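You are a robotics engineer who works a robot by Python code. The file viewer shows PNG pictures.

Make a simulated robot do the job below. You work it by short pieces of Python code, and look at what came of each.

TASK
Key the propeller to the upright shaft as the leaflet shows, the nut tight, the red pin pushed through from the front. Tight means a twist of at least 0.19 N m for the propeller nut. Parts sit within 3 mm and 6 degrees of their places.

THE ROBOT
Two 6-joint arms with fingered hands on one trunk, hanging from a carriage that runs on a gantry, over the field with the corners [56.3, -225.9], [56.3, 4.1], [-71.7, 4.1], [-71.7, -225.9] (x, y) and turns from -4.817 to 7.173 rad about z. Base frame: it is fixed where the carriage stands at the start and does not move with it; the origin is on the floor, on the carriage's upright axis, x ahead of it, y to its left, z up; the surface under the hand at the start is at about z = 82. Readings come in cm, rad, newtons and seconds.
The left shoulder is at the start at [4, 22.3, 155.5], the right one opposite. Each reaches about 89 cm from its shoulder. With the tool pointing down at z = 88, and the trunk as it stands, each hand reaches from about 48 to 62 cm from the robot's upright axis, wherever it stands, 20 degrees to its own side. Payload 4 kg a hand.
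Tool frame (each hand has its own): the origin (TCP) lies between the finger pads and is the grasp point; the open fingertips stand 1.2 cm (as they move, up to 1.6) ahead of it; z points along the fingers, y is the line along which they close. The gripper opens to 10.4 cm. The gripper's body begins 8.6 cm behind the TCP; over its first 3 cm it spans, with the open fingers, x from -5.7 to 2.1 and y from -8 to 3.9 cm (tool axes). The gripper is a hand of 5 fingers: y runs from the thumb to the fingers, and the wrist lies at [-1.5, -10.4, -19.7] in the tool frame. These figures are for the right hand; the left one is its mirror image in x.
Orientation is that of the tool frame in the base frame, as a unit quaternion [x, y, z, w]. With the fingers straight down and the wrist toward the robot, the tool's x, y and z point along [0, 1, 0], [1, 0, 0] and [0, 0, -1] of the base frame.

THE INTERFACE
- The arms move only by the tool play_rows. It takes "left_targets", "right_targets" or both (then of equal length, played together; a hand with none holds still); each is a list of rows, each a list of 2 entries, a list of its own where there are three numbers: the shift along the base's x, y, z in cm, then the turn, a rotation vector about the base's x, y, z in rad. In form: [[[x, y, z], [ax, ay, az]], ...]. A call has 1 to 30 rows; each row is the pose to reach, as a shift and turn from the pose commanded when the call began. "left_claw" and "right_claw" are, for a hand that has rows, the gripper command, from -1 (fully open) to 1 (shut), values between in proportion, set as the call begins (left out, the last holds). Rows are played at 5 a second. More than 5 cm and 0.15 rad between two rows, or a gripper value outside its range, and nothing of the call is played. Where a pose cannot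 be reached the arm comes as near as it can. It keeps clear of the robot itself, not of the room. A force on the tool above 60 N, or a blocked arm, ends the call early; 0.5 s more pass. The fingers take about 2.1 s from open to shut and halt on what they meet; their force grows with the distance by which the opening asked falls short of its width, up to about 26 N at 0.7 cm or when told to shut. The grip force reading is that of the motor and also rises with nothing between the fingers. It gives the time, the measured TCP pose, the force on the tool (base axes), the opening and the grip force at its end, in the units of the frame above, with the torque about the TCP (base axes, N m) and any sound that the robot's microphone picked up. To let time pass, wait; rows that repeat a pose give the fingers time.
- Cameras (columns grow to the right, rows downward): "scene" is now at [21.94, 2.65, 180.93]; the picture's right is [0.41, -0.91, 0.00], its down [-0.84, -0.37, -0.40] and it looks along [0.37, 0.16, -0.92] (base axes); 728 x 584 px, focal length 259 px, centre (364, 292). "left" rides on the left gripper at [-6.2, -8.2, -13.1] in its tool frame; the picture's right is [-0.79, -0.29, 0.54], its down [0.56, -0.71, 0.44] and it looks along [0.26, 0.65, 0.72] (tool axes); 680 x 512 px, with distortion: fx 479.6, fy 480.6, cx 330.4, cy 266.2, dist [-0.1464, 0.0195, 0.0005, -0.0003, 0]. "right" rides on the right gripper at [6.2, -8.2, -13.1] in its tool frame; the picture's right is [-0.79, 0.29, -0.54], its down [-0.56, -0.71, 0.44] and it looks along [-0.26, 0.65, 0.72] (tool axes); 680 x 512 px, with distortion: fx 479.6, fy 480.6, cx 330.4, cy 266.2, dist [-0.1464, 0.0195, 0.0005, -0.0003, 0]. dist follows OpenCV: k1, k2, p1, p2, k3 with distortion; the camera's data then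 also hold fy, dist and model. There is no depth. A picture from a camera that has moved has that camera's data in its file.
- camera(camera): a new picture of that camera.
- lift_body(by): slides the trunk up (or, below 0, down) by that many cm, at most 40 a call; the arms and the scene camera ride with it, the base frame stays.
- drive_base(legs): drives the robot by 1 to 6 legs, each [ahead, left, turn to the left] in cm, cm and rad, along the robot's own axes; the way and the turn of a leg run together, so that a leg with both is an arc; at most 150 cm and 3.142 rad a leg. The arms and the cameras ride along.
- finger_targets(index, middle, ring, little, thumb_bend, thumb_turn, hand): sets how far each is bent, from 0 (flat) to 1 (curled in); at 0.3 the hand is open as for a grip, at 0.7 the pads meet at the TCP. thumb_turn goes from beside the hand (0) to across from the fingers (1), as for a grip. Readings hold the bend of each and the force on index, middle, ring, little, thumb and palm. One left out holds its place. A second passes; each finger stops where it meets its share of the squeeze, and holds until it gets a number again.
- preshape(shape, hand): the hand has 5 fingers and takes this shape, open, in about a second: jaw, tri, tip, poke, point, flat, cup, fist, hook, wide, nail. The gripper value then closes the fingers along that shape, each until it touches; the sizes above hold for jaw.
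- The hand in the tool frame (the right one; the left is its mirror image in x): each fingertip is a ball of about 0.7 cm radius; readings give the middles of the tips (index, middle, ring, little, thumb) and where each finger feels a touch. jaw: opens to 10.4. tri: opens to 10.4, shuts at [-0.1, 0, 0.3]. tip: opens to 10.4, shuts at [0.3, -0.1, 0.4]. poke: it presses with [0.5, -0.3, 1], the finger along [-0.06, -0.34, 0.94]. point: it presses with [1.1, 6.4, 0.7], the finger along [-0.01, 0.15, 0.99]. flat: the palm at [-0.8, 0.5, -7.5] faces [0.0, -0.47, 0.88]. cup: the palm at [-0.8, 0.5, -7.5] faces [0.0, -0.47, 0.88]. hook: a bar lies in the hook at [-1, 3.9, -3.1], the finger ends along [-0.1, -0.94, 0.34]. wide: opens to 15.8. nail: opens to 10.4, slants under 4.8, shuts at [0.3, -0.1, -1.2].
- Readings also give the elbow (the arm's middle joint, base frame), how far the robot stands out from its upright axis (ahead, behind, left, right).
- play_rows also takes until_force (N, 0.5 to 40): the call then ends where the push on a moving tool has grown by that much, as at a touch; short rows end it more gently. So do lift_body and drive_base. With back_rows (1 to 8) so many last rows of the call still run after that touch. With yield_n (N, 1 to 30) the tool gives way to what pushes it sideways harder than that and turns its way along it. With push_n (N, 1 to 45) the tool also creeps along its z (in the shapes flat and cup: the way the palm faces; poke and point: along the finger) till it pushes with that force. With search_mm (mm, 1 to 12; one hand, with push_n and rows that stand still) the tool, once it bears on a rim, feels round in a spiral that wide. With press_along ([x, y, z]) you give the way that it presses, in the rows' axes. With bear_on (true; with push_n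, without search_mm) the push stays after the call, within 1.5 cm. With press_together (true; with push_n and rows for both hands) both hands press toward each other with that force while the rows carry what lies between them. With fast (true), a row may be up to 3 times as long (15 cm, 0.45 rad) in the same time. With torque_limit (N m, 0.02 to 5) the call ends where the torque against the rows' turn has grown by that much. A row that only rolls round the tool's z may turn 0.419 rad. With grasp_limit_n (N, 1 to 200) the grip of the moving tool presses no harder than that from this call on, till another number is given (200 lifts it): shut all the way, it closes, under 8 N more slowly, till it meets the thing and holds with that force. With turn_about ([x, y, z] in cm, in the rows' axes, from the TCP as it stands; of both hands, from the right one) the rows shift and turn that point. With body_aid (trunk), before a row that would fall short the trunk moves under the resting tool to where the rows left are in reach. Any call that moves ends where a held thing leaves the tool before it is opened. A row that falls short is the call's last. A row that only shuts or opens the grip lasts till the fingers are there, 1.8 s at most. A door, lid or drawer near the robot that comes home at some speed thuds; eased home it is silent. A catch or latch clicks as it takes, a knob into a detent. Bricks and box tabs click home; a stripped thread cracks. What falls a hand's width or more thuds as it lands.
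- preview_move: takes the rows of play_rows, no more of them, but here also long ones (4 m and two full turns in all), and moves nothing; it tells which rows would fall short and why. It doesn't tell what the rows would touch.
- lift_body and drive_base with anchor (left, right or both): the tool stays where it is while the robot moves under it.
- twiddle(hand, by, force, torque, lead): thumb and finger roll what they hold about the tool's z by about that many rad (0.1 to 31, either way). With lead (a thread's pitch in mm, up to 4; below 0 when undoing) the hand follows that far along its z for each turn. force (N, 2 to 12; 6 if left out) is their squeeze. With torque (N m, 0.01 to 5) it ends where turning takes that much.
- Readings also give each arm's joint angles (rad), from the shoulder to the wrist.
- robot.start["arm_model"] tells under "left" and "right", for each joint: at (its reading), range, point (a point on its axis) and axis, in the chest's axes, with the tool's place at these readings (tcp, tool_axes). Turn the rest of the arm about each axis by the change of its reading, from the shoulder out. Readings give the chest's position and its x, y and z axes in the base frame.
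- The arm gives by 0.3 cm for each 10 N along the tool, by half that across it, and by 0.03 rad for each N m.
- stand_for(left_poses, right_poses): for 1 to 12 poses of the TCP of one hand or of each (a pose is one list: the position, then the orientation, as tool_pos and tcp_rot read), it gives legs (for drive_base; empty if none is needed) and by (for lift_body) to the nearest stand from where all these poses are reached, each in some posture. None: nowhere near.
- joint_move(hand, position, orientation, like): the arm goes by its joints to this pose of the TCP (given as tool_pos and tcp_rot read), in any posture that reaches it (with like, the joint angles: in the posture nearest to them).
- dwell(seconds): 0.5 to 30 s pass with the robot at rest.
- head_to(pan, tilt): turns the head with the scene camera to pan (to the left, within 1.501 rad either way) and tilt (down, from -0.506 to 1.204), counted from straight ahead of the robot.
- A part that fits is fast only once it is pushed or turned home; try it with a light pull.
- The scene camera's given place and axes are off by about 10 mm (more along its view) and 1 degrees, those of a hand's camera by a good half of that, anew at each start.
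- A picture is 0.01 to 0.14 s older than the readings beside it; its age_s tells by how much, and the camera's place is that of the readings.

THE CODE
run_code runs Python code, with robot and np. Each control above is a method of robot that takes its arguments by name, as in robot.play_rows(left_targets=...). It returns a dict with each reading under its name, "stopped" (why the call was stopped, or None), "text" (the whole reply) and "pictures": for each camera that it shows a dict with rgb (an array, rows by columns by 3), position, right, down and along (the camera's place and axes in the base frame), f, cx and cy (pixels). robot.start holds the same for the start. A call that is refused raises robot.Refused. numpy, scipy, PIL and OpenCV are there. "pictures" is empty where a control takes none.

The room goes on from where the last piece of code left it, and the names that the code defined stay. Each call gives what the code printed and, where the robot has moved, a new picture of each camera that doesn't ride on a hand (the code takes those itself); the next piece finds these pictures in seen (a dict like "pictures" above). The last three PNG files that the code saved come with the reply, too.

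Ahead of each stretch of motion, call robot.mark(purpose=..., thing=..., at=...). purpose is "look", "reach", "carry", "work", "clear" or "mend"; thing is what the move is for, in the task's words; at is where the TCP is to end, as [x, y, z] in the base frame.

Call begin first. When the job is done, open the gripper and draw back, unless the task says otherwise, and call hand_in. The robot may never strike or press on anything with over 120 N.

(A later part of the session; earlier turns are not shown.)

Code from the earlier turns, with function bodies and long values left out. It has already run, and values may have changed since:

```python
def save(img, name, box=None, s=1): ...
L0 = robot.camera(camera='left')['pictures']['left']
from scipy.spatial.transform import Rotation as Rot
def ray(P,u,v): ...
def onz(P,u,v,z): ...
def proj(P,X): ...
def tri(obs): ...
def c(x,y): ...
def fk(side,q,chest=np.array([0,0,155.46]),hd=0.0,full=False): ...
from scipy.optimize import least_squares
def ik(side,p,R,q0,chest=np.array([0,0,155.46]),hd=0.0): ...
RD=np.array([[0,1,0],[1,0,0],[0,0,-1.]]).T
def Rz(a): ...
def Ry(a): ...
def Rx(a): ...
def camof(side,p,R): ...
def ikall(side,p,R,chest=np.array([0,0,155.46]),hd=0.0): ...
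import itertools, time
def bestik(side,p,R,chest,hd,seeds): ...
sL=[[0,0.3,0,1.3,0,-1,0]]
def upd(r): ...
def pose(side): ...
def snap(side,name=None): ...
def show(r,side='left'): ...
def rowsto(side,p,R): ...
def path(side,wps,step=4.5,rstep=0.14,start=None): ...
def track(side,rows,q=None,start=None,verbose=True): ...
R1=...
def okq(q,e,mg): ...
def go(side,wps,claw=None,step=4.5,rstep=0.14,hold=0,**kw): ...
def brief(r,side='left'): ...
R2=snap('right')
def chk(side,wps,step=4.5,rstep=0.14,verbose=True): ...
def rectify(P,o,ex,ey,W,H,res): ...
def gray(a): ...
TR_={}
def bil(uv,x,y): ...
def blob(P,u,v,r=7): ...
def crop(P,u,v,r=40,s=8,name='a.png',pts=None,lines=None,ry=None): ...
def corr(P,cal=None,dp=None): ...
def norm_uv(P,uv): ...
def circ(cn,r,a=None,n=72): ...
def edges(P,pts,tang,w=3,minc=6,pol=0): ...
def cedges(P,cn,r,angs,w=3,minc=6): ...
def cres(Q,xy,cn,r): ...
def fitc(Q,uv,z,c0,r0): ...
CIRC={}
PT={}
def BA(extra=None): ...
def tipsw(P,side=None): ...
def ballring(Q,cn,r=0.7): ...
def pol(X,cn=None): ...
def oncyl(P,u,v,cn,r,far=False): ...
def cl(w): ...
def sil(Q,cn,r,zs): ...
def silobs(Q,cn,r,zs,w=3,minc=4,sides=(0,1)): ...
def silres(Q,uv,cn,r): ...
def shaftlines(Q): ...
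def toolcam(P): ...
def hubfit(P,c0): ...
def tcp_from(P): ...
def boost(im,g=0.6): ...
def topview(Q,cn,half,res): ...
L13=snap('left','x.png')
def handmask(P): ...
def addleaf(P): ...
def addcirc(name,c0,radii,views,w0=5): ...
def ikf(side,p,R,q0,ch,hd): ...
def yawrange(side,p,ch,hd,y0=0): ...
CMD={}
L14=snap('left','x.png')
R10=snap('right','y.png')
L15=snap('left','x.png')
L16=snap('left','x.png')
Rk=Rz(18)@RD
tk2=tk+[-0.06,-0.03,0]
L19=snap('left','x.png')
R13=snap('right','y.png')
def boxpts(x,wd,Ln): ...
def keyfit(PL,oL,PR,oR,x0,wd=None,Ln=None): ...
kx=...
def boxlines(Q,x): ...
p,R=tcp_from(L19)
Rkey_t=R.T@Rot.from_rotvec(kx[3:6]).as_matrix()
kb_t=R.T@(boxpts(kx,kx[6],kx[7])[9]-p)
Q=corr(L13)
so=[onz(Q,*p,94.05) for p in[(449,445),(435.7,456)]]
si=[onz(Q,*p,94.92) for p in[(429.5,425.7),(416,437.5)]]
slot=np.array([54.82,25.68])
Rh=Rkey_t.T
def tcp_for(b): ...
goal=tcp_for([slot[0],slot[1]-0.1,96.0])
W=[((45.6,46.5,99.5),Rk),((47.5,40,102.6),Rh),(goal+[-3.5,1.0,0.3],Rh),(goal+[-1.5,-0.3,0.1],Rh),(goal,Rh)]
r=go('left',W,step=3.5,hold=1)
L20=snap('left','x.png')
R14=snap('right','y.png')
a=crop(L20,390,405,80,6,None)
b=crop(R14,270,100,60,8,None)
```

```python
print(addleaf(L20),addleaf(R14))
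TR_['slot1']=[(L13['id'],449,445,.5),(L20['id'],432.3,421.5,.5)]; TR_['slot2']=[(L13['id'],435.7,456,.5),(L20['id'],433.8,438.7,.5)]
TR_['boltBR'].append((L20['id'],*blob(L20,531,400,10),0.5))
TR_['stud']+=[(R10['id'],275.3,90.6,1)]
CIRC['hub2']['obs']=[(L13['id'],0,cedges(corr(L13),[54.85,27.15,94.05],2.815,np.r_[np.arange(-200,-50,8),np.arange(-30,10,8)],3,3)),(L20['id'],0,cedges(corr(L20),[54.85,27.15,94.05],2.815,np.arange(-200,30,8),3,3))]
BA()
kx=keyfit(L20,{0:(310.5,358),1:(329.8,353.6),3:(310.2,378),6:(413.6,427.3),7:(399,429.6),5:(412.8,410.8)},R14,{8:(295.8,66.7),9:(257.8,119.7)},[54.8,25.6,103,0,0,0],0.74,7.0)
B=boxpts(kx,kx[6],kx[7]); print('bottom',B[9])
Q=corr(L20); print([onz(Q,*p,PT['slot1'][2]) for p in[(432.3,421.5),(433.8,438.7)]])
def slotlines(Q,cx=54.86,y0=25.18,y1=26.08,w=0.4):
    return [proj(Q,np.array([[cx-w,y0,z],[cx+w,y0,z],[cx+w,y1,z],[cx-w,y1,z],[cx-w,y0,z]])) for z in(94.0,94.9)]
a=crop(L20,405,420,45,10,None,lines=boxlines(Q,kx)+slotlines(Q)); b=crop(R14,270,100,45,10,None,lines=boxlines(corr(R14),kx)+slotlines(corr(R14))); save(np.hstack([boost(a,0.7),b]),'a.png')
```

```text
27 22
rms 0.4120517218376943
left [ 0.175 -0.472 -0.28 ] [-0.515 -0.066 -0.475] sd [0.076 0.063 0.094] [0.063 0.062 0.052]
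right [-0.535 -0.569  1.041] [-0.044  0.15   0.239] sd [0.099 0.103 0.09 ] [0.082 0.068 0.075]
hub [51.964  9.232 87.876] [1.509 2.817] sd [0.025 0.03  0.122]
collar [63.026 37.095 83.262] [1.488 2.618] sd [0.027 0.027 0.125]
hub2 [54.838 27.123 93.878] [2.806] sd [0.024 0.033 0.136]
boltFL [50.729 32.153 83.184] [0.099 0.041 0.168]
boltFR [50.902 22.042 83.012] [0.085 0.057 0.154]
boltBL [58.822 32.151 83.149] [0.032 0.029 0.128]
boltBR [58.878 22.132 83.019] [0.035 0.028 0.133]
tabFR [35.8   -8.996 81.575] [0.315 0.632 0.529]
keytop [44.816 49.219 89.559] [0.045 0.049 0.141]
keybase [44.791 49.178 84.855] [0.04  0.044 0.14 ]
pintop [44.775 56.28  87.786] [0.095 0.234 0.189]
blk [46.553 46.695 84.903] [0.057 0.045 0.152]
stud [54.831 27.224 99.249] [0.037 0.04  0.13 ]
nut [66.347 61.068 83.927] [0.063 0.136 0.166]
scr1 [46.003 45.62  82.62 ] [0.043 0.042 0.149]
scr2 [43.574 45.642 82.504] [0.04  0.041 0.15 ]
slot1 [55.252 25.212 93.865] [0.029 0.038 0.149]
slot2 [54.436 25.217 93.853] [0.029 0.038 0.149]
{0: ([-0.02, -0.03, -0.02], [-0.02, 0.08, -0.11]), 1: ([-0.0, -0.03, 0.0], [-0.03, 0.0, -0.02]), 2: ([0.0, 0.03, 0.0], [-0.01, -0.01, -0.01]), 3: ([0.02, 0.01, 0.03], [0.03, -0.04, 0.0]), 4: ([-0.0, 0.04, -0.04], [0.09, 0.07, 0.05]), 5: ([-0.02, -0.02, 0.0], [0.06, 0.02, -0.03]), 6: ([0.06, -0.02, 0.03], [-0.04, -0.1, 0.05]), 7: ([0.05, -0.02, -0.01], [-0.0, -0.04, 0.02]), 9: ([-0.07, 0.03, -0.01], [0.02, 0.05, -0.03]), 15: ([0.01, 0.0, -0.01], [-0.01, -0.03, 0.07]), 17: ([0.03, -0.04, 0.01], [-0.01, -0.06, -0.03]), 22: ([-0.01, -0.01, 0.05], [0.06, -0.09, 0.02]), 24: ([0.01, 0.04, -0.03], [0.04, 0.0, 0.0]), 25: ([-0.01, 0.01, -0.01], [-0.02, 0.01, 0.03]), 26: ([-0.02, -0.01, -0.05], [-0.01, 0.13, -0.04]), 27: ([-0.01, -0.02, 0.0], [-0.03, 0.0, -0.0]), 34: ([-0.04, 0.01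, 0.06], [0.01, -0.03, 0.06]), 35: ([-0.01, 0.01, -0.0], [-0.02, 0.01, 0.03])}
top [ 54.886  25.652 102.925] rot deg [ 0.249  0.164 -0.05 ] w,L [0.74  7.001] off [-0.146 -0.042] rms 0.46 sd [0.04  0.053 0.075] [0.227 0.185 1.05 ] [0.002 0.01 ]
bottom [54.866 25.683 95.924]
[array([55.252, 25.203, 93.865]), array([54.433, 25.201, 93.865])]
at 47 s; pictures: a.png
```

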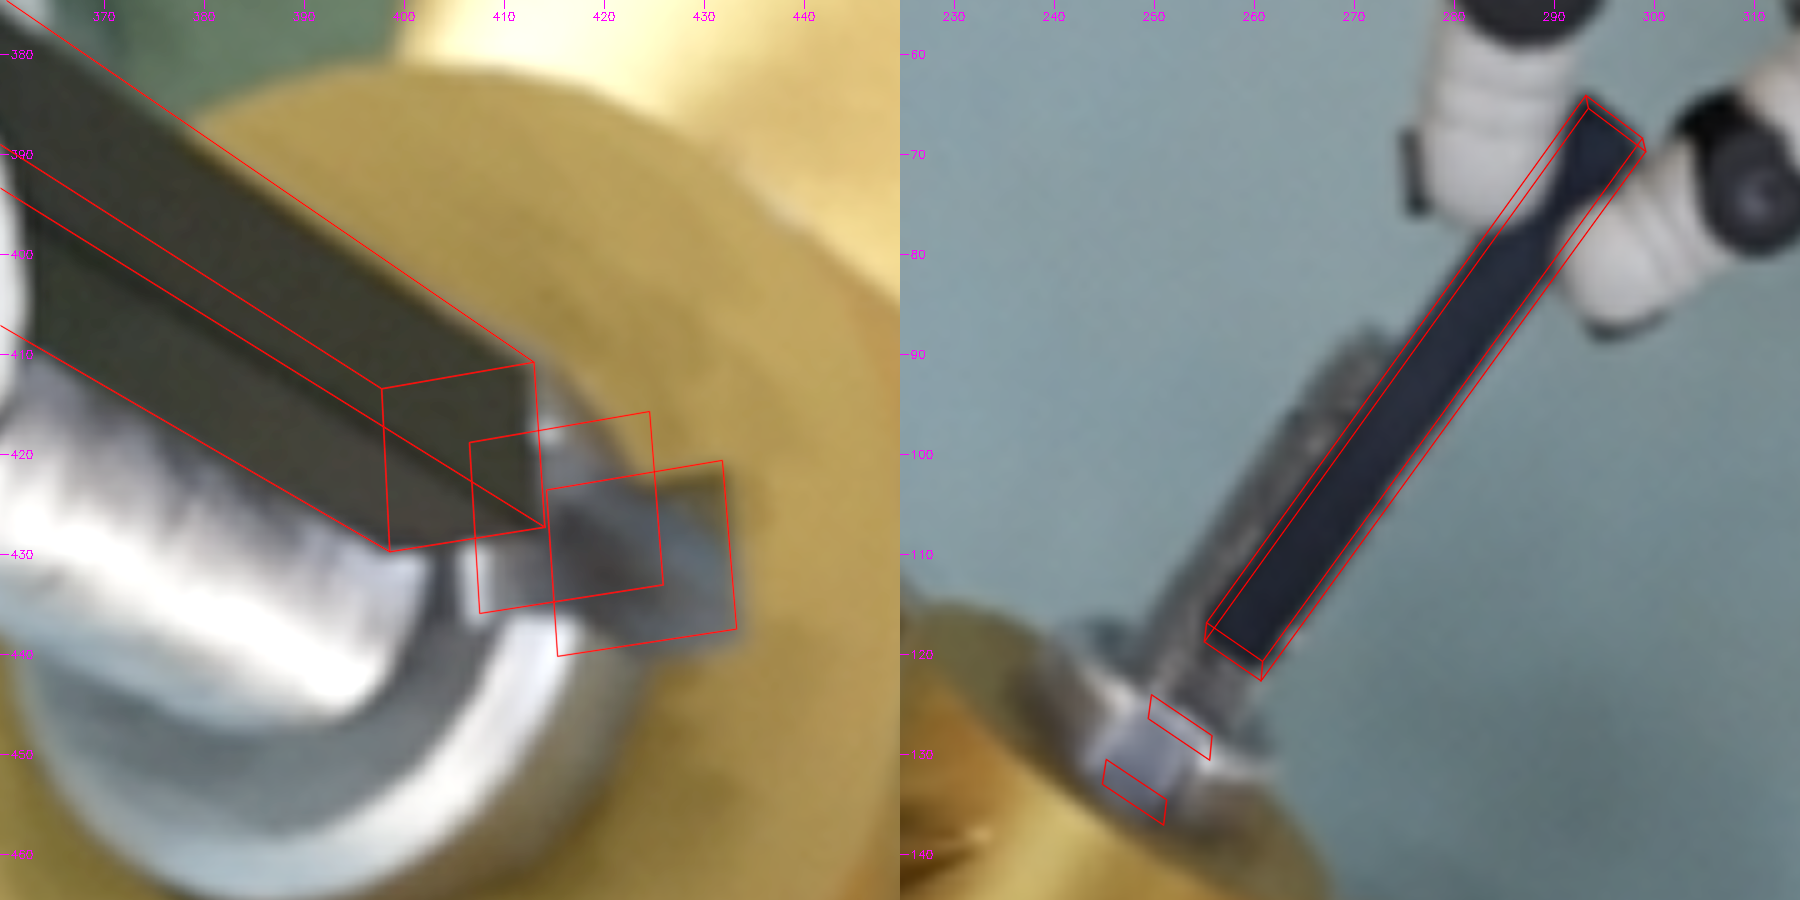

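```python
g=goal+[-0.02,-0.04,0]
robot.mark(purpose='carry',thing='key',at=[g[0],g[1],97.6])
r=go('left',[(g-[0,0,0.5],Rh),(g-[0,0,3.0],Rh)],step=0.25,until_force=3); brief(r); print(r['left_fingertips'],r.get('left_touch'))
L21=snap('left','x.png'); R15=snap('right','y.png')
a=crop(L21,370,395,80,6,None); b=crop(R15,270,100,60,8,None); save(np.hstack([boost(a,0.7),b]),'a.png')
```

```text
stopped: None | t 50.3 pos [55.02 26.03 99.32] ypr [18.5 -3.1 -1.9] F [0.7, -0.8, -0.6] T [0.0, 0.0, 0.0] w 0.25 g 11.8 ff [12.6, 0.0, 0.1, 0.1, 12.5, 0.0] q [-0.482, 0.077, 0.0, 1.92, -0.215, -0.78, 0.492]
    left joints allow a turn about the tool's z of : [2.618, -2.094]
[[-0.6, 0.52, 0.38], [0.98, -0.28, -5.87], [2.64, -0.47, -6.49], [4.33, -0.74, -7.03], [-0.01, -1.15, 0.35]] [[-0.47, 0.06, 0.41], None, None, None, [-0.07, -0.61, 0.26]]
at 50 s; pictures: scene, x.png, y.png, a.png
```

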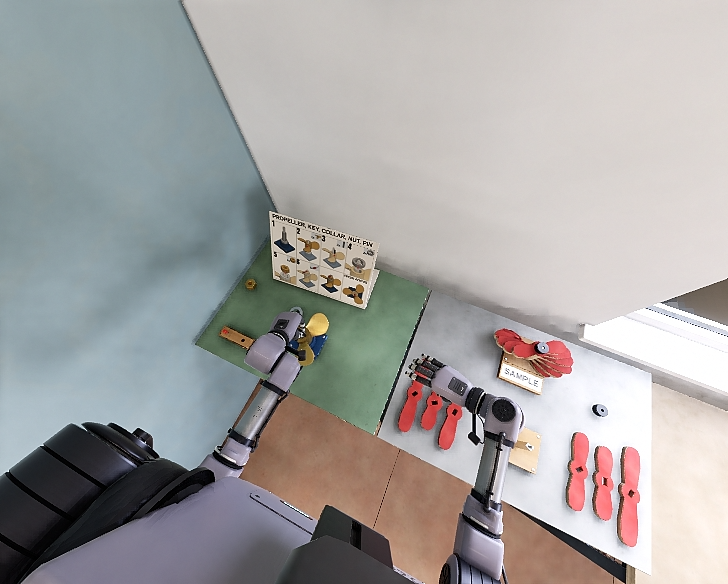

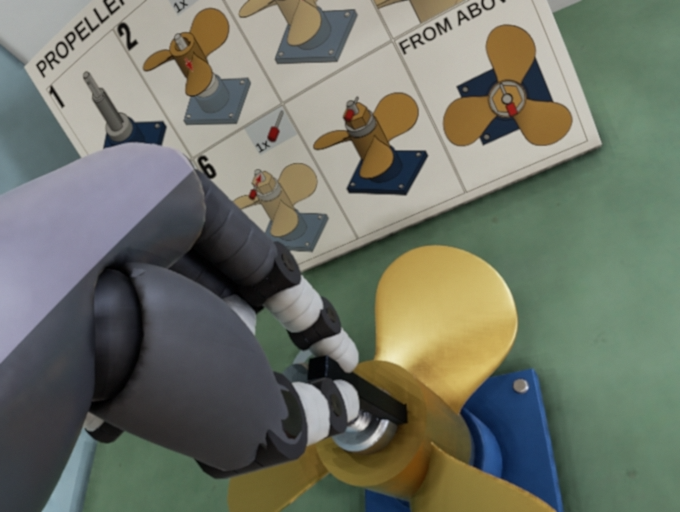

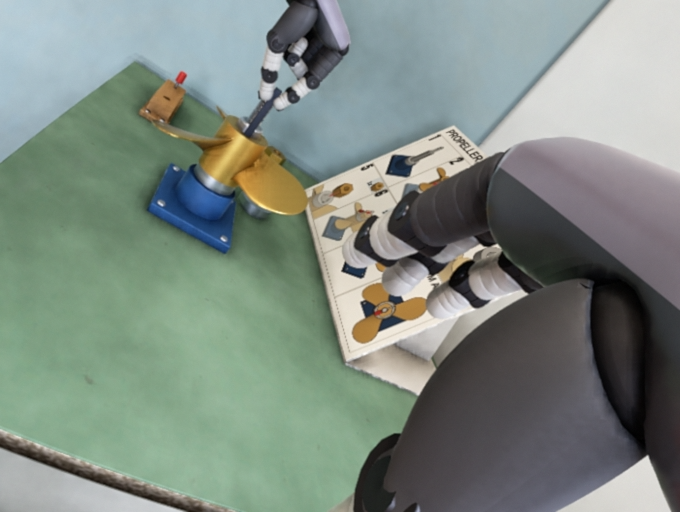

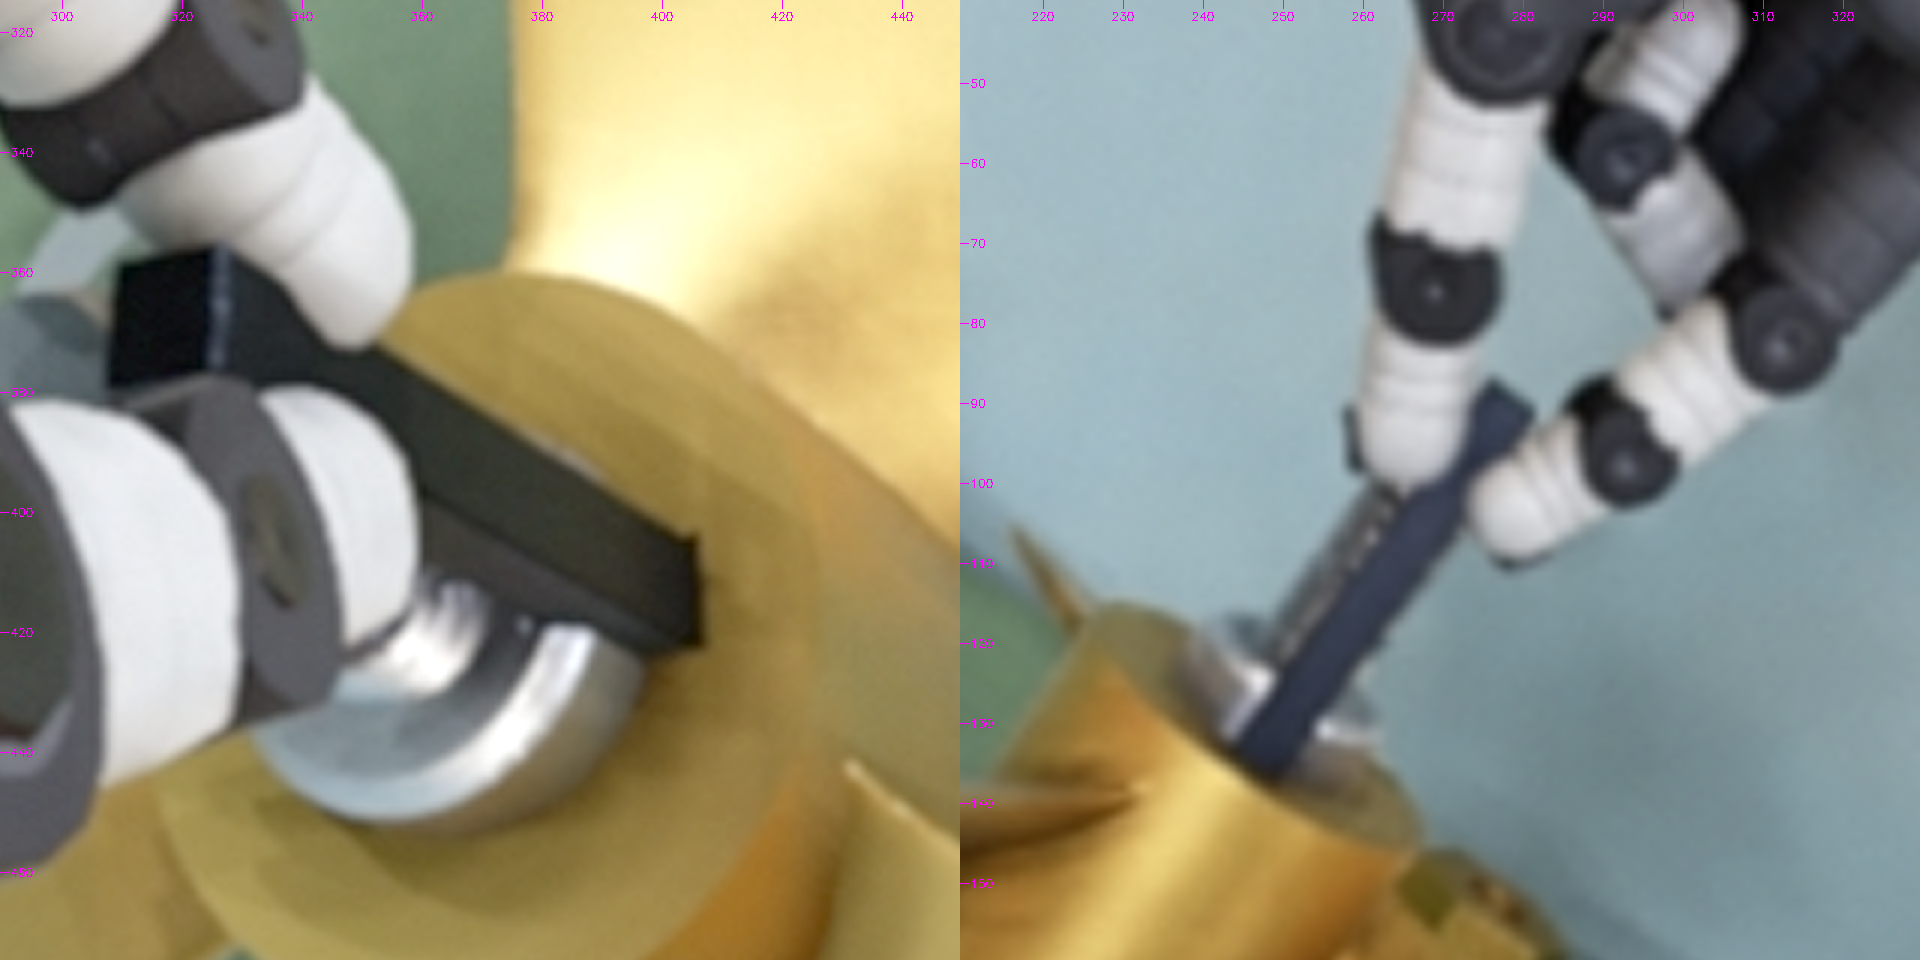

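```python
CMD['left']=(g-[0,0,3.0],Rh)
robot.mark(purpose='carry',thing='key',at=[g[0],g[1],96.4])
r=go('left',[(g-[0,0,5.85],Rh)],step=0.35,until_force=3.5); brief(r); print(r['left_fingertips'],r.get('left_touch'))
L22=snap('left','x.png'); R16=snap('right','y.png')
a=crop(L22,350,385,80,6,None); b=crop(R16,270,100,60,8,None); save(np.hstack([boost(a,0.7),b]),'a.png')
```

```text
stopped: stopped in row 9 (left hand): the force on the tool changed by as much as was asked; the commanded pose now lies on the row's line, as far along as the tool got | t 52.9 pos [54.98 25.92 96.71] ypr [18.5 -3.2 -1.9] F [0.4, -1.5, 0.8] T [-0.01, 0.02, 0.02] w 0.25 g 12.3 ff [12.7, 1.0, 0.1, 0.1, 13.1, 0.0] q [-0.463, 0.068, 0.0, 1.822, -0.237, -0.702, 0.515]
    left joints allow a turn about the tool's z of : [2.793, -2.443]
    stopped in row 9 (left hand) : the force on the tool changed by as much as was asked; the commanded pose now lies on the row's line, as far along as the tool got
[[-0.6, 0.52, 0.38], [1.06, -0.17, -5.88], [2.64, -0.47, -6.49], [4.33, -0.74, -7.03], [-0.01, -1.15, 0.35]] [[-0.42, 0.09, 0.44], [0.97, 0.96, -2.76], None, None, [-0.2, -0.71, 0.28]]
at 53 s; pictures: scene, x.png, y.png, a.png
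```

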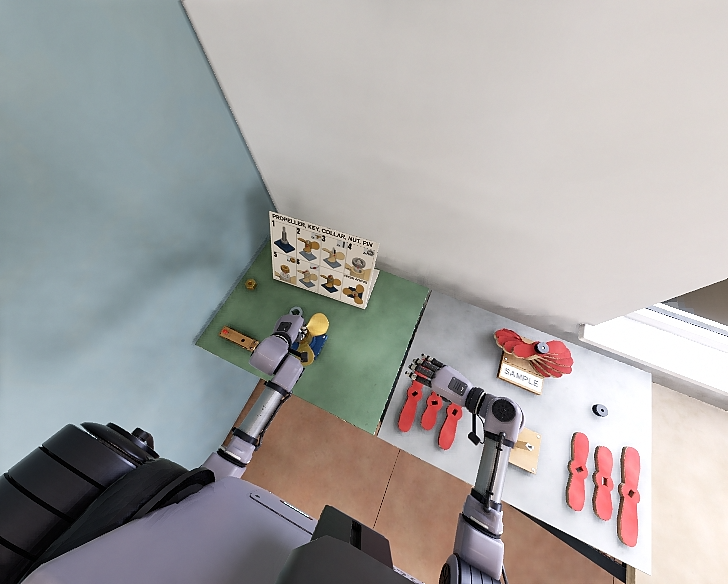

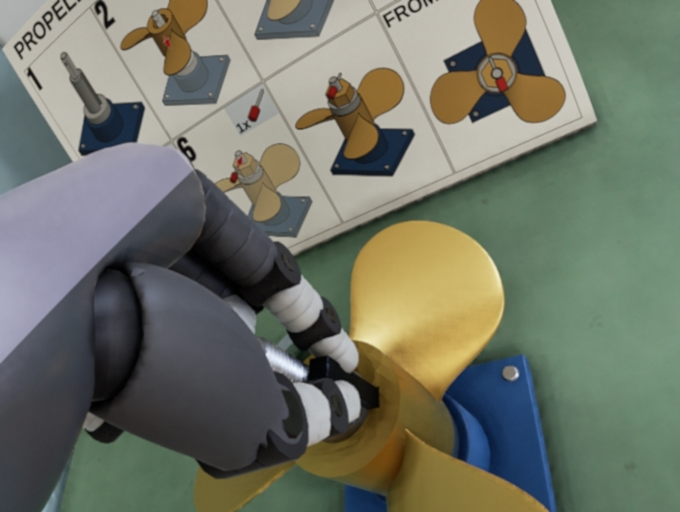

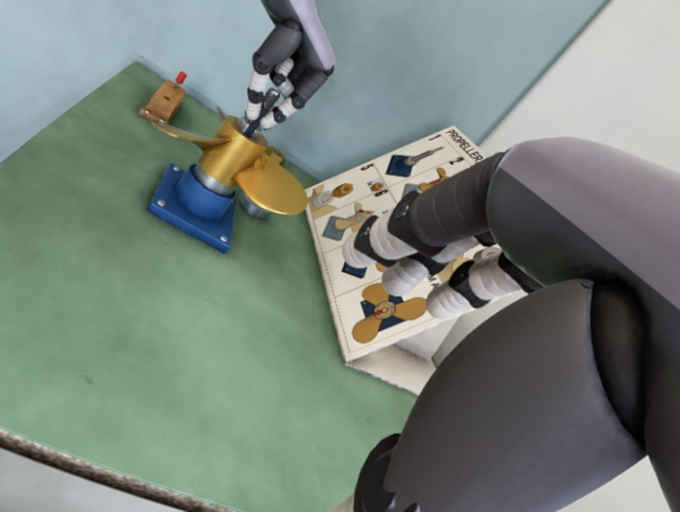

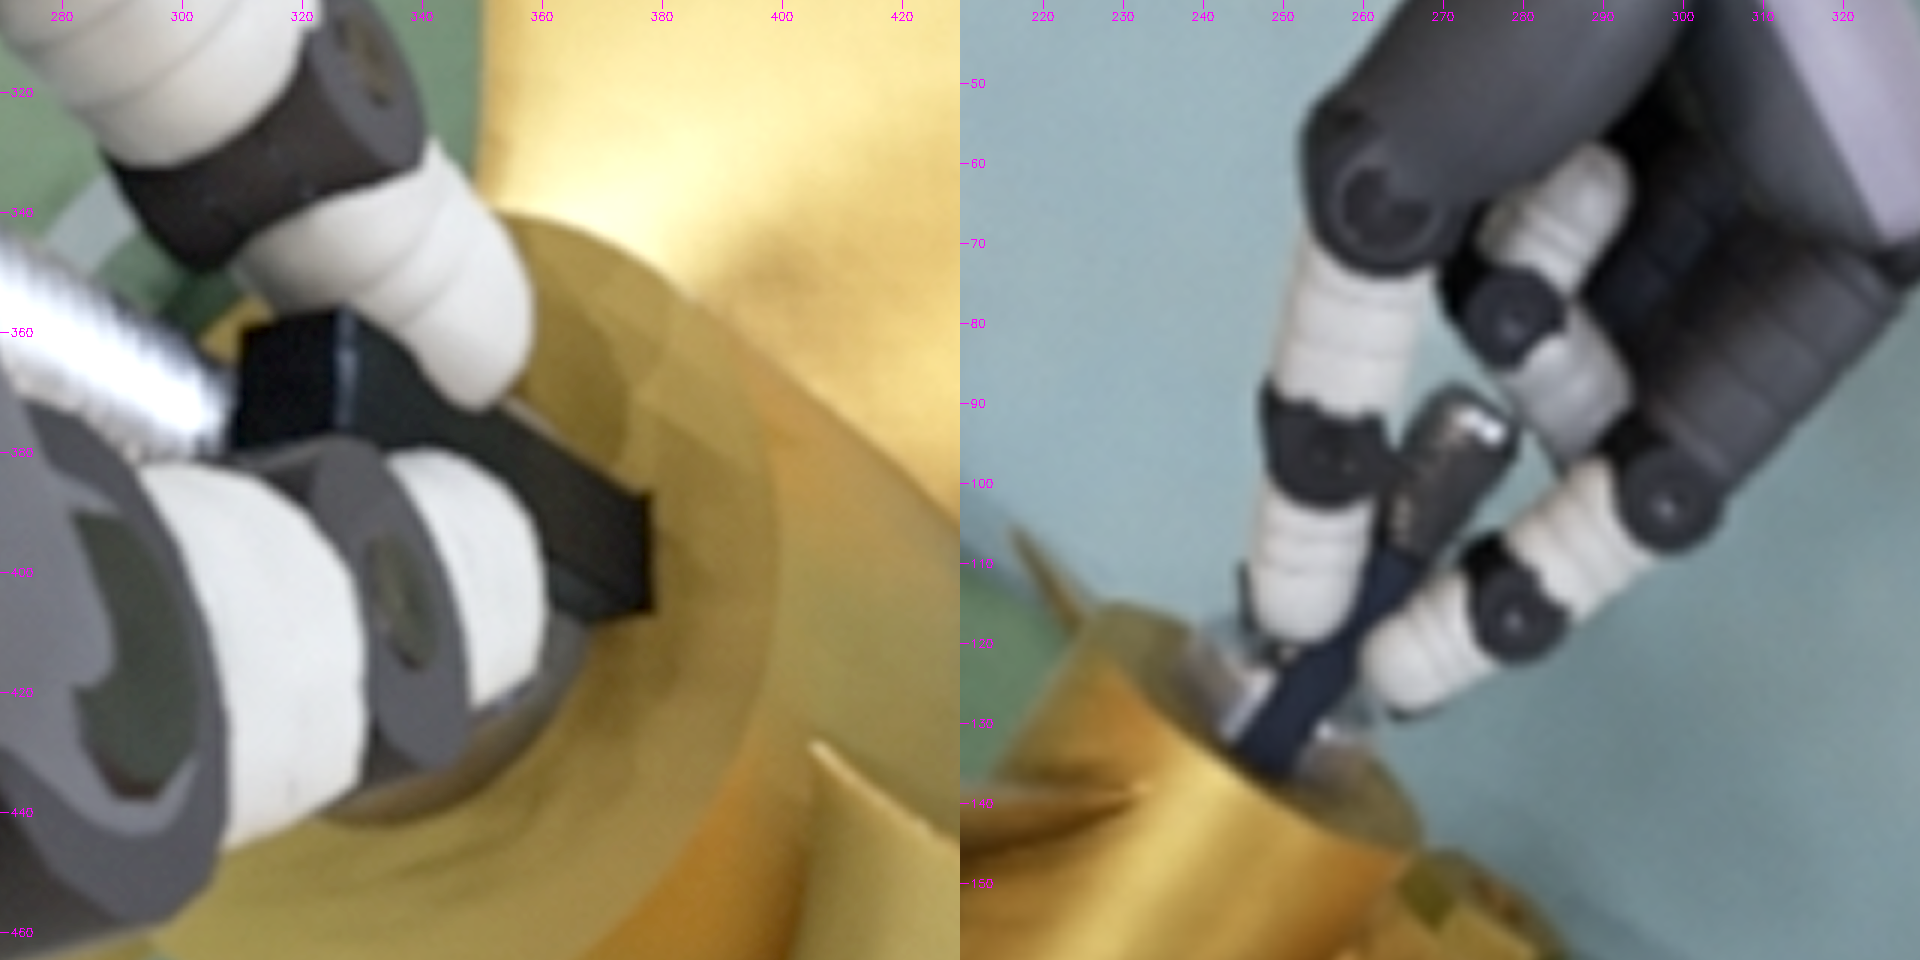

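```python
CMD['left']=(np.array([g[0],g[1],96.7]),Rh)
robot.mark(purpose='clear',thing='key',at=[g[0],g[1],98.5])
r=go('left',[((g[0],g[1],96.85),Rh),((g[0],g[1],97.0),Rh),((g[0],g[1],97.2),Rh),((g[0],g[1],97.6),Rh),((g[0],g[1],98.5),Rh)],claw=cl(2.5)); brief(r); print(r['text'][-300:])
L23=snap('left','x.png'); R17=snap('right','y.png')
a=crop(L23,360,390,80,6,None); b=crop(R17,270,100,60,8,None); save(np.hstack([boost(a,0.7),b]),'a.png')
```

```text
stopped: None | t 54.3 pos [54.86 26.1  98.43] ypr [18.5 -3.1 -1.7] F [-0.7, -1.0, -1.0] T [-0.03, -0.02, 0.0] w 2.33 g 0.1 ff [0.0, 0.0, 0.0, 0.0, 0.0, 0.0] q [-0.478, 0.072, 0.0, 1.888, -0.222, -0.754, 0.497]
    left joints allow a turn about the tool's z of : [2.618, -2.269]
out the tool's z of: [2.618, -2.269]
trunk travel left (down, up): [-72.8, 7.2]
robot x, y, heading: [21.7, -6.26, -0.002]
stands out: [41.0, 15.1, 38.7, 32.8]
chest position: [22.12, -6.01, 155.48]
chest axes: [[1.0, -0.0001, 0.0], [0.0001, 1.0, 0.0], [0.0, 0.0, 1.0]]
head pan, tilt: [0.421, 1.157]
at 54 s; pictures: scene, x.png, y.png, a.png
```

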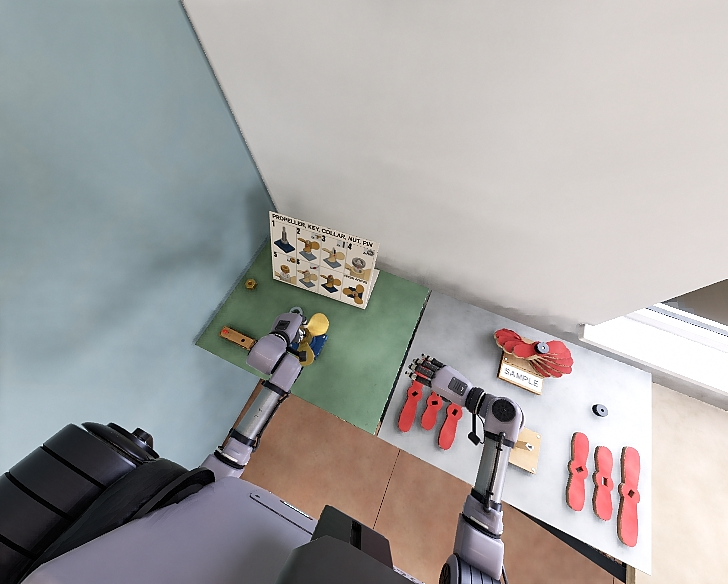

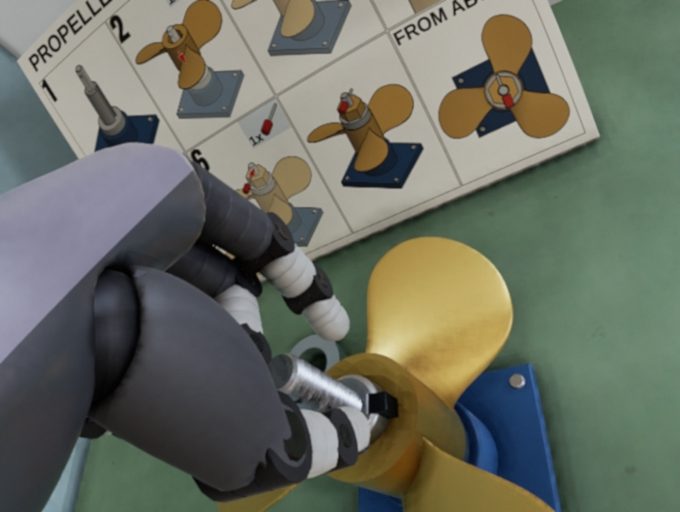

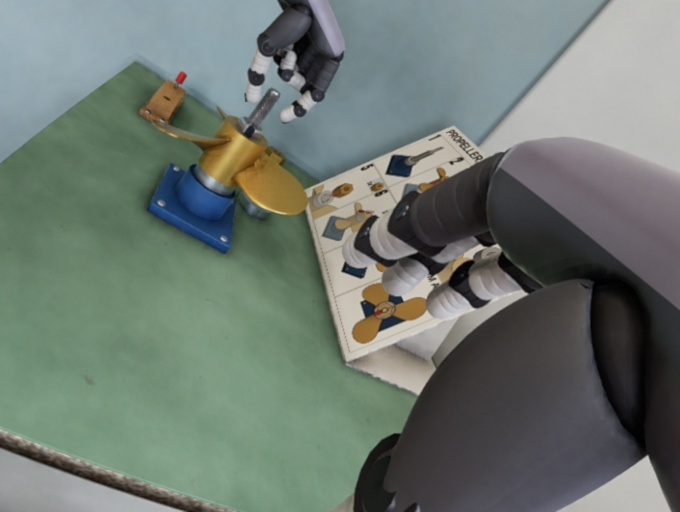

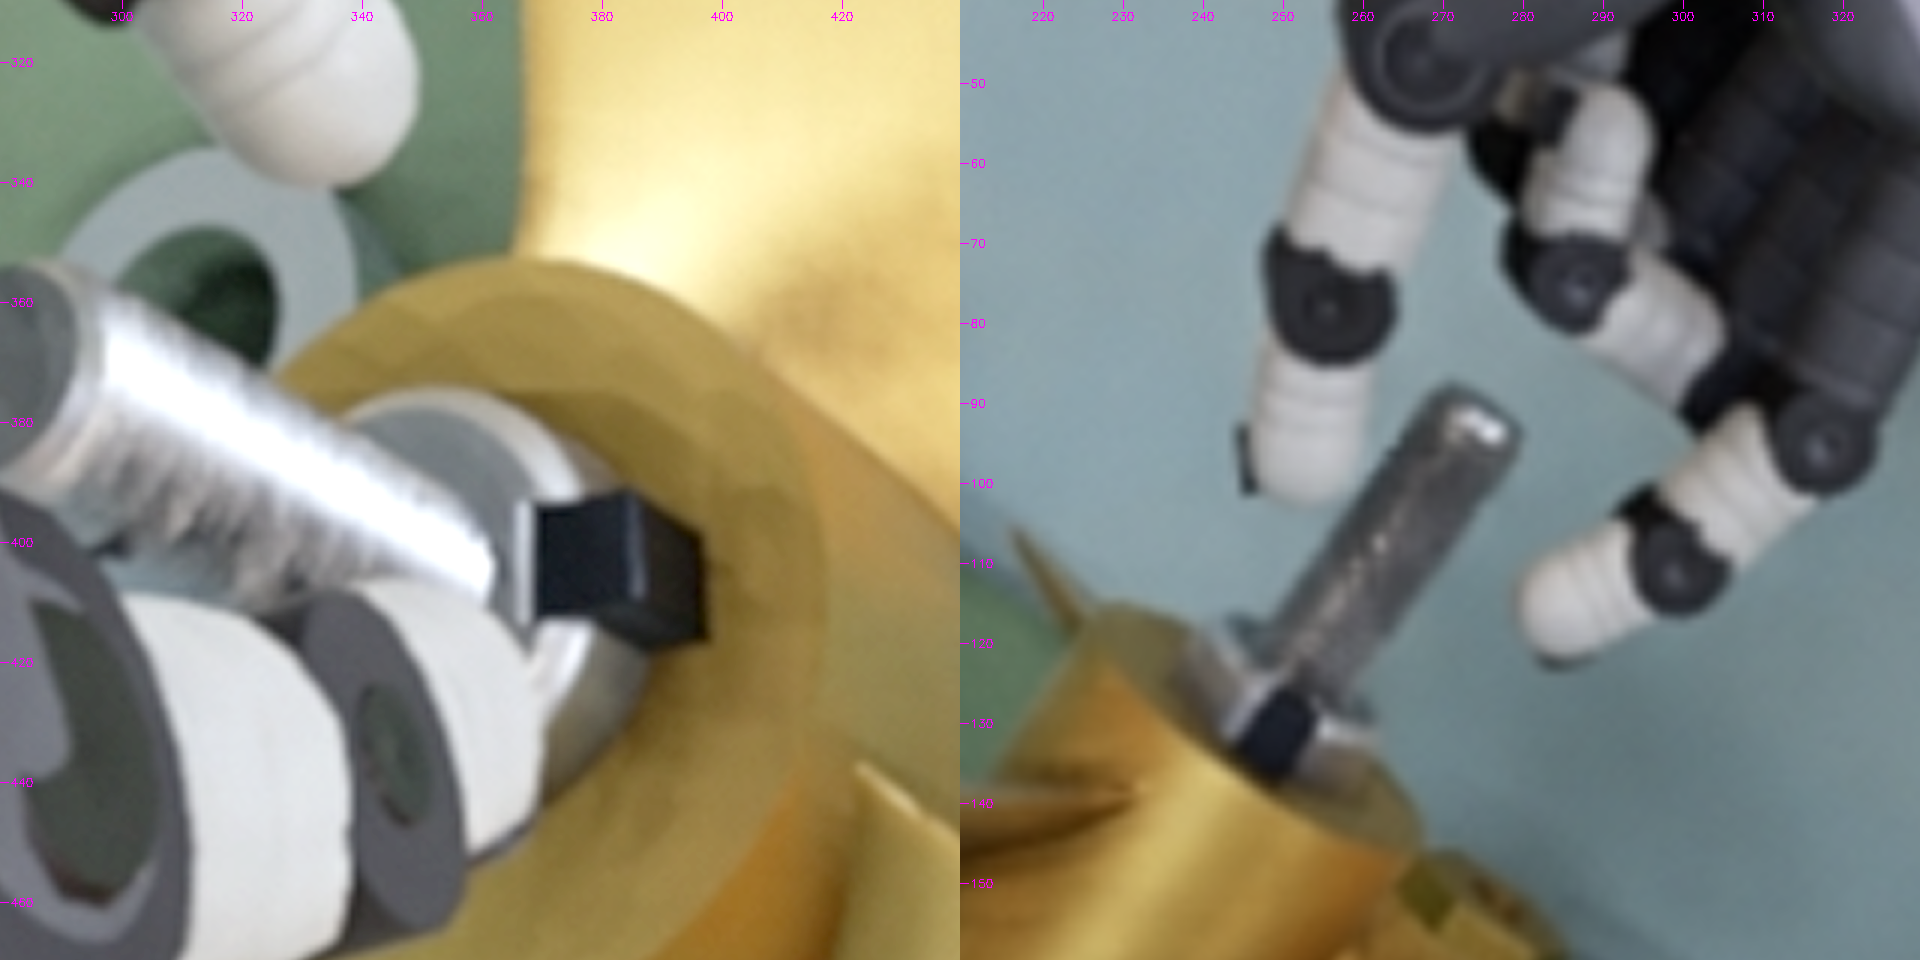

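```python
col=CIRC['collar']['c'].copy(); sh=np.array([54.84,27.14,99.25])
def okq2(q,e,mg,sv): return e<0.05 and mg>0.04 and sv>1.2 and q[1]>min(0.03,0.2-0.8*q[0]) and q[1]>-0.27
def seq(side,poses,ch,hd,q0=None):
    """follow poses; gives the worst margins"""
    q=np.array(sL[0],float) if q0 is None else q0; w=[9,9,99,0]
    for k,(p,R) in enumerate(poses):
        q2,e,mg,sv=ikf(side,p,R,q,ch,hd)
        if k and np.abs(q2-q).max()>0.9: return None
        if e>0.05: return None
        q=q2; w=[min(w[0],mg),min(w[1],q[1]),min(w[2],sv),k]
    return w
def interp(wps,n):
    out=[]
    for (p0,y0),(p1,y1),m in zip(wps[:-1],wps[1:],n):
        for t in np.linspace(0,1,m,endpoint=False): out.append((np.array(p0)*(1-t)+np.array(p1)*t,Rz(y0*(1-t)+y1*t)@RD))
    out.append((np.array(wps[-1][0],float),Rz(wps[-1][1])@RD)); return out
res=[]; t=time.time()
for x,y,z,hd,ps in itertools.product((22,26,30),(-16,-11,-6),(143,149,155.5),(0,-0.2,-0.4),(-80,-100,-120)):
    P_=interp([((63,37.1,83.1),ps),((63,37.1,101.5),ps),((54.84,27.14,101.5),ps+172.7),((54.84,27.14,95),ps+172.7)],(4,12,1))
    w=seq('left',P_,np.array([x,y,z],float),hd)
    if w: res.append((min(w[0],w[1]+0.05,w[2]/15),(x,y,z,hd,ps),np.round(w,2)))
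res.sort(key=lambda a:-a[0])
for a in res[:20]: print(round(a[0],2),a[1],a[2])
print(time.time()-t)
```

```text
-0.07 (30, -6, 149, 0, -120) [ 0.09 -0.12  1.86 17.  ]
-0.13 (26, -6, 149, 0, -100) [ 0.22 -0.18  1.56 17.  ]
-0.14 (22, -6, 143, 0, -100) [ 0.14 -0.19  2.77 17.  ]
-0.14 (26, -6, 149, 0, -80) [ 0.21 -0.19  4.46 17.  ]
-0.14 (22, -6, 143, 0, -80) [ 0.17 -0.19  3.13 17.  ]
-0.15 (30, -6, 149, 0, -100) [ 0.2  -0.2   1.85 17.  ]
-0.16 (30, -6, 149, 0, -80) [ 0.19 -0.21  2.03 17.  ]
5.951881408691406
at 54 s; pictures: none, as the robot has not moved
```

```python
# corner of the walls (an upright line) from several pictures
def vline(obs):
    A=[];b=[]
    for P,u,v in obs:
        o,d=ray(corr(P),u,v); n=np.array([-d[1],d[0]]); n/=np.linalg.norm(n); A.append(n); b.append(n@o[:2])
    x=np.linalg.lstsq(np.array(A),np.array(b),rcond=None)[0]; return x,np.array(A)@x-b
print(vline([(L0,80,68),(L16,80,62),(R2,530,68),(R10,545,70),(R1,650,107)]))
for P,uv in((L14,(400,128)),(L13,(330,128)),(L15,(268,190)),(R1,(232,137)),(R2,(157,58)),(R10,(135,61))): print(onz(corr(P),*uv,81.87))
save(np.vstack([np.hstack([crop(L0,100,80,80,4,None),crop(L16,100,80,80,4,None)]),np.hstack([crop(R2,530,80,80,4,None),crop(L14,400,130,80,4,None)])]),'a.png')
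for ps in(-70,-85,-100):
    print('pick',ps,[( (x,y,z),np.round(w[:3],2).tolist()) for x,y,z in itertools.product((22,25),(-6,-3),(143,146,149)) if (w:=seq('left',interp([((63,37.1,83.1),ps),((63,37.1,101.5),ps)],(4,)),np.array([x,y,z],float),0))])
    print('place',[( (x,y,z),np.round(w[:3],2).tolist()) for x,y,z in itertools.product((18,22,25),(-14,-18),(143,146,149)) if (w:=seq('left',interp([((63-22+x,37.1+6+y,101.5),ps),((54.84,27.14,101.5),ps+172.7),((54.84,27.14,95),ps+172.7)],(12,1)),np.array([x,y,z],float),0))])
```

```text
(array([102.144,  69.486]), array([ 0.285, -0.261,  0.132, -0.097, -0.056]))
[70.683 67.565 81.87 ]
[63.742 66.622 81.87 ]
[70.191 66.243 81.87 ]
[35.477 65.573 81.87 ]
[36.085 67.164 81.87 ]
[35.984 66.621 81.87 ]
pick -70 [((22, -6, 143), [0.62, 0.56, 5.96]), ((22, -6, 146), [0.62, 0.52, 5.42]), ((22, -6, 149), [0.62, 0.47, 3.24]), ((22, -3, 143), [0.62, 0.52, 6.22]), ((22, -3, 146), [0.62, 0.48, 6.52]), ((22, -3, 149), [0.62, 0.44, 4.95]), ((25, -6, 143), [0.66, 0.61, 4.72]), ((25, -6, 146), [0.69, 0.56, 5.75]), ((25, -6, 149), [0.69, 0.51, 5.01]), ((25, -3, 143), [0.58, 0.57, 5.0]), ((25, -3, 146), [0.65, 0.52, 6.02]), ((25, -3, 149), [0.7, 0.47, 6.18])]
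place [((18, -14, 146), [0.07, 0.09, 5.57]), ((18, -14, 149), [0.15, 0.09, 6.78]), ((18, -18, 146), [0.07, 0.21, 5.27]), ((18, -18, 149), [0.15, 0.19, 6.64]), ((22, -14, 146), [0.05, 0.11, 4.83]), ((22, -14, 149), [0.13, 0.1, 6.55]), ((22, -18, 146), [0.05, 0.23, 4.33]), ((22, -18, 149), [0.14, 0.21, 6.39]), ((25, -14, 146), [0.04, 0.11, 4.1]), ((25, -14, 149), [0.13, 0.1, 6.34]), ((25, -18, 146), [0.04, 0.25, 3.43]), ((25, -18, 149), [0.13, 0.23, 5.95])]
pick -85 [((22, -6, 143), [0.39, 0.52, 5.48]), ((22, -6, 146), [0.38, 0.48, 3.67]), ((22, -3, 143), [0.39, 0.49, 6.58]), ((22, -3, 146), [0.39, 0.45, 5.21]), ((22, -3, 149), [0.39, 0.41, 2.68]), ((25, -6, 143), [0.47, 0.57, 5.72]), ((25, -6, 146), [0.47, 0.52, 5.35]), ((25, -6, 149), [0.47, 0.47, 3.17]), ((25, -3, 143), [0.47, 0.53, 5.95]), ((25, -3, 146), [0.47, 0.48, 6.48]), ((25, -3, 149), [0.47, 0.44, 4.9])]
place [((18, -14, 143), [0.12, 0.12, 3.05]), ((18, -14, 146), [0.21, 0.11, 5.42]), ((18, -14, 149), [0.29, 0.1, 6.71]), ((18, -18, 143), [0.12, 0.25, 1.85]), ((18, -18, 146), [0.21, 0.23, 4.98]), ((18, -18, 149), [0.3, 0.21, 6.51]), ((22, -14, 146), [0.2, 0.12, 4.39]), ((22, -14, 149), [0.29, 0.11, 6.4]), ((22, -18, 146), [0.2, 0.26, 3.62]), ((22, -18, 149), [0.29, 0.23, 6.13]), ((25, -14, 146), [0.2, 0.13, 3.33]), ((25, -14, 149), [0.29, 0.12, 5.97]), ((25, -18, 146), [0.2, 0.28, 2.24]), ((25, -18, 149), [0.29, 0.25, 5.38])]
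pick -100 [((22, -6, 143), [0.14, 0.47, 4.1]), ((22, -3, 143), [0.14, 0.44, 5.46]), ((22, -3, 146), [0.16, 0.4, 3.51]), ((25, -6, 143), [0.24, 0.51, 5.67]), ((25, -6, 146), [0.24, 0.47, 4.02]), ((25, -3, 143), [0.24, 0.48, 6.7]), ((25, -3, 146), [0.24, 0.44, 5.43]), ((25, -3, 149), [0.24, 0.4, 3.19])]
place [((18, -14, 143), [0.14, 0.15, 2.69]), ((18, -14, 146), [0.15, 0.14, 5.26]), ((18, -14, 149), [0.17, 0.13, 6.63]), ((18, -18, 143), [0.14, 0.3, 0.79]), ((18, -18, 146), [0.15, 0.27, 4.66]), ((18, -18, 149), [0.17, 0.25, 6.36]), ((22, -14, 146), [0.15, 0.16, 3.9]), ((22, -14, 149), [0.17, 0.14, 6.21]), ((22, -18, 146), [0.15, 0.31, 2.78]), ((22, -18, 149), [0.17, 0.28, 5.68]), ((25, -14, 146), [0.15, 0.17, 2.43]), ((25, -14, 149), [0.17, 0.15, 5.49]), ((25, -18, 146), [0.15, 0.33, 0.58]), ((25, -18, 149), [0.17, 0.3, 4.68])]
at 54 s; pictures: a.png
```

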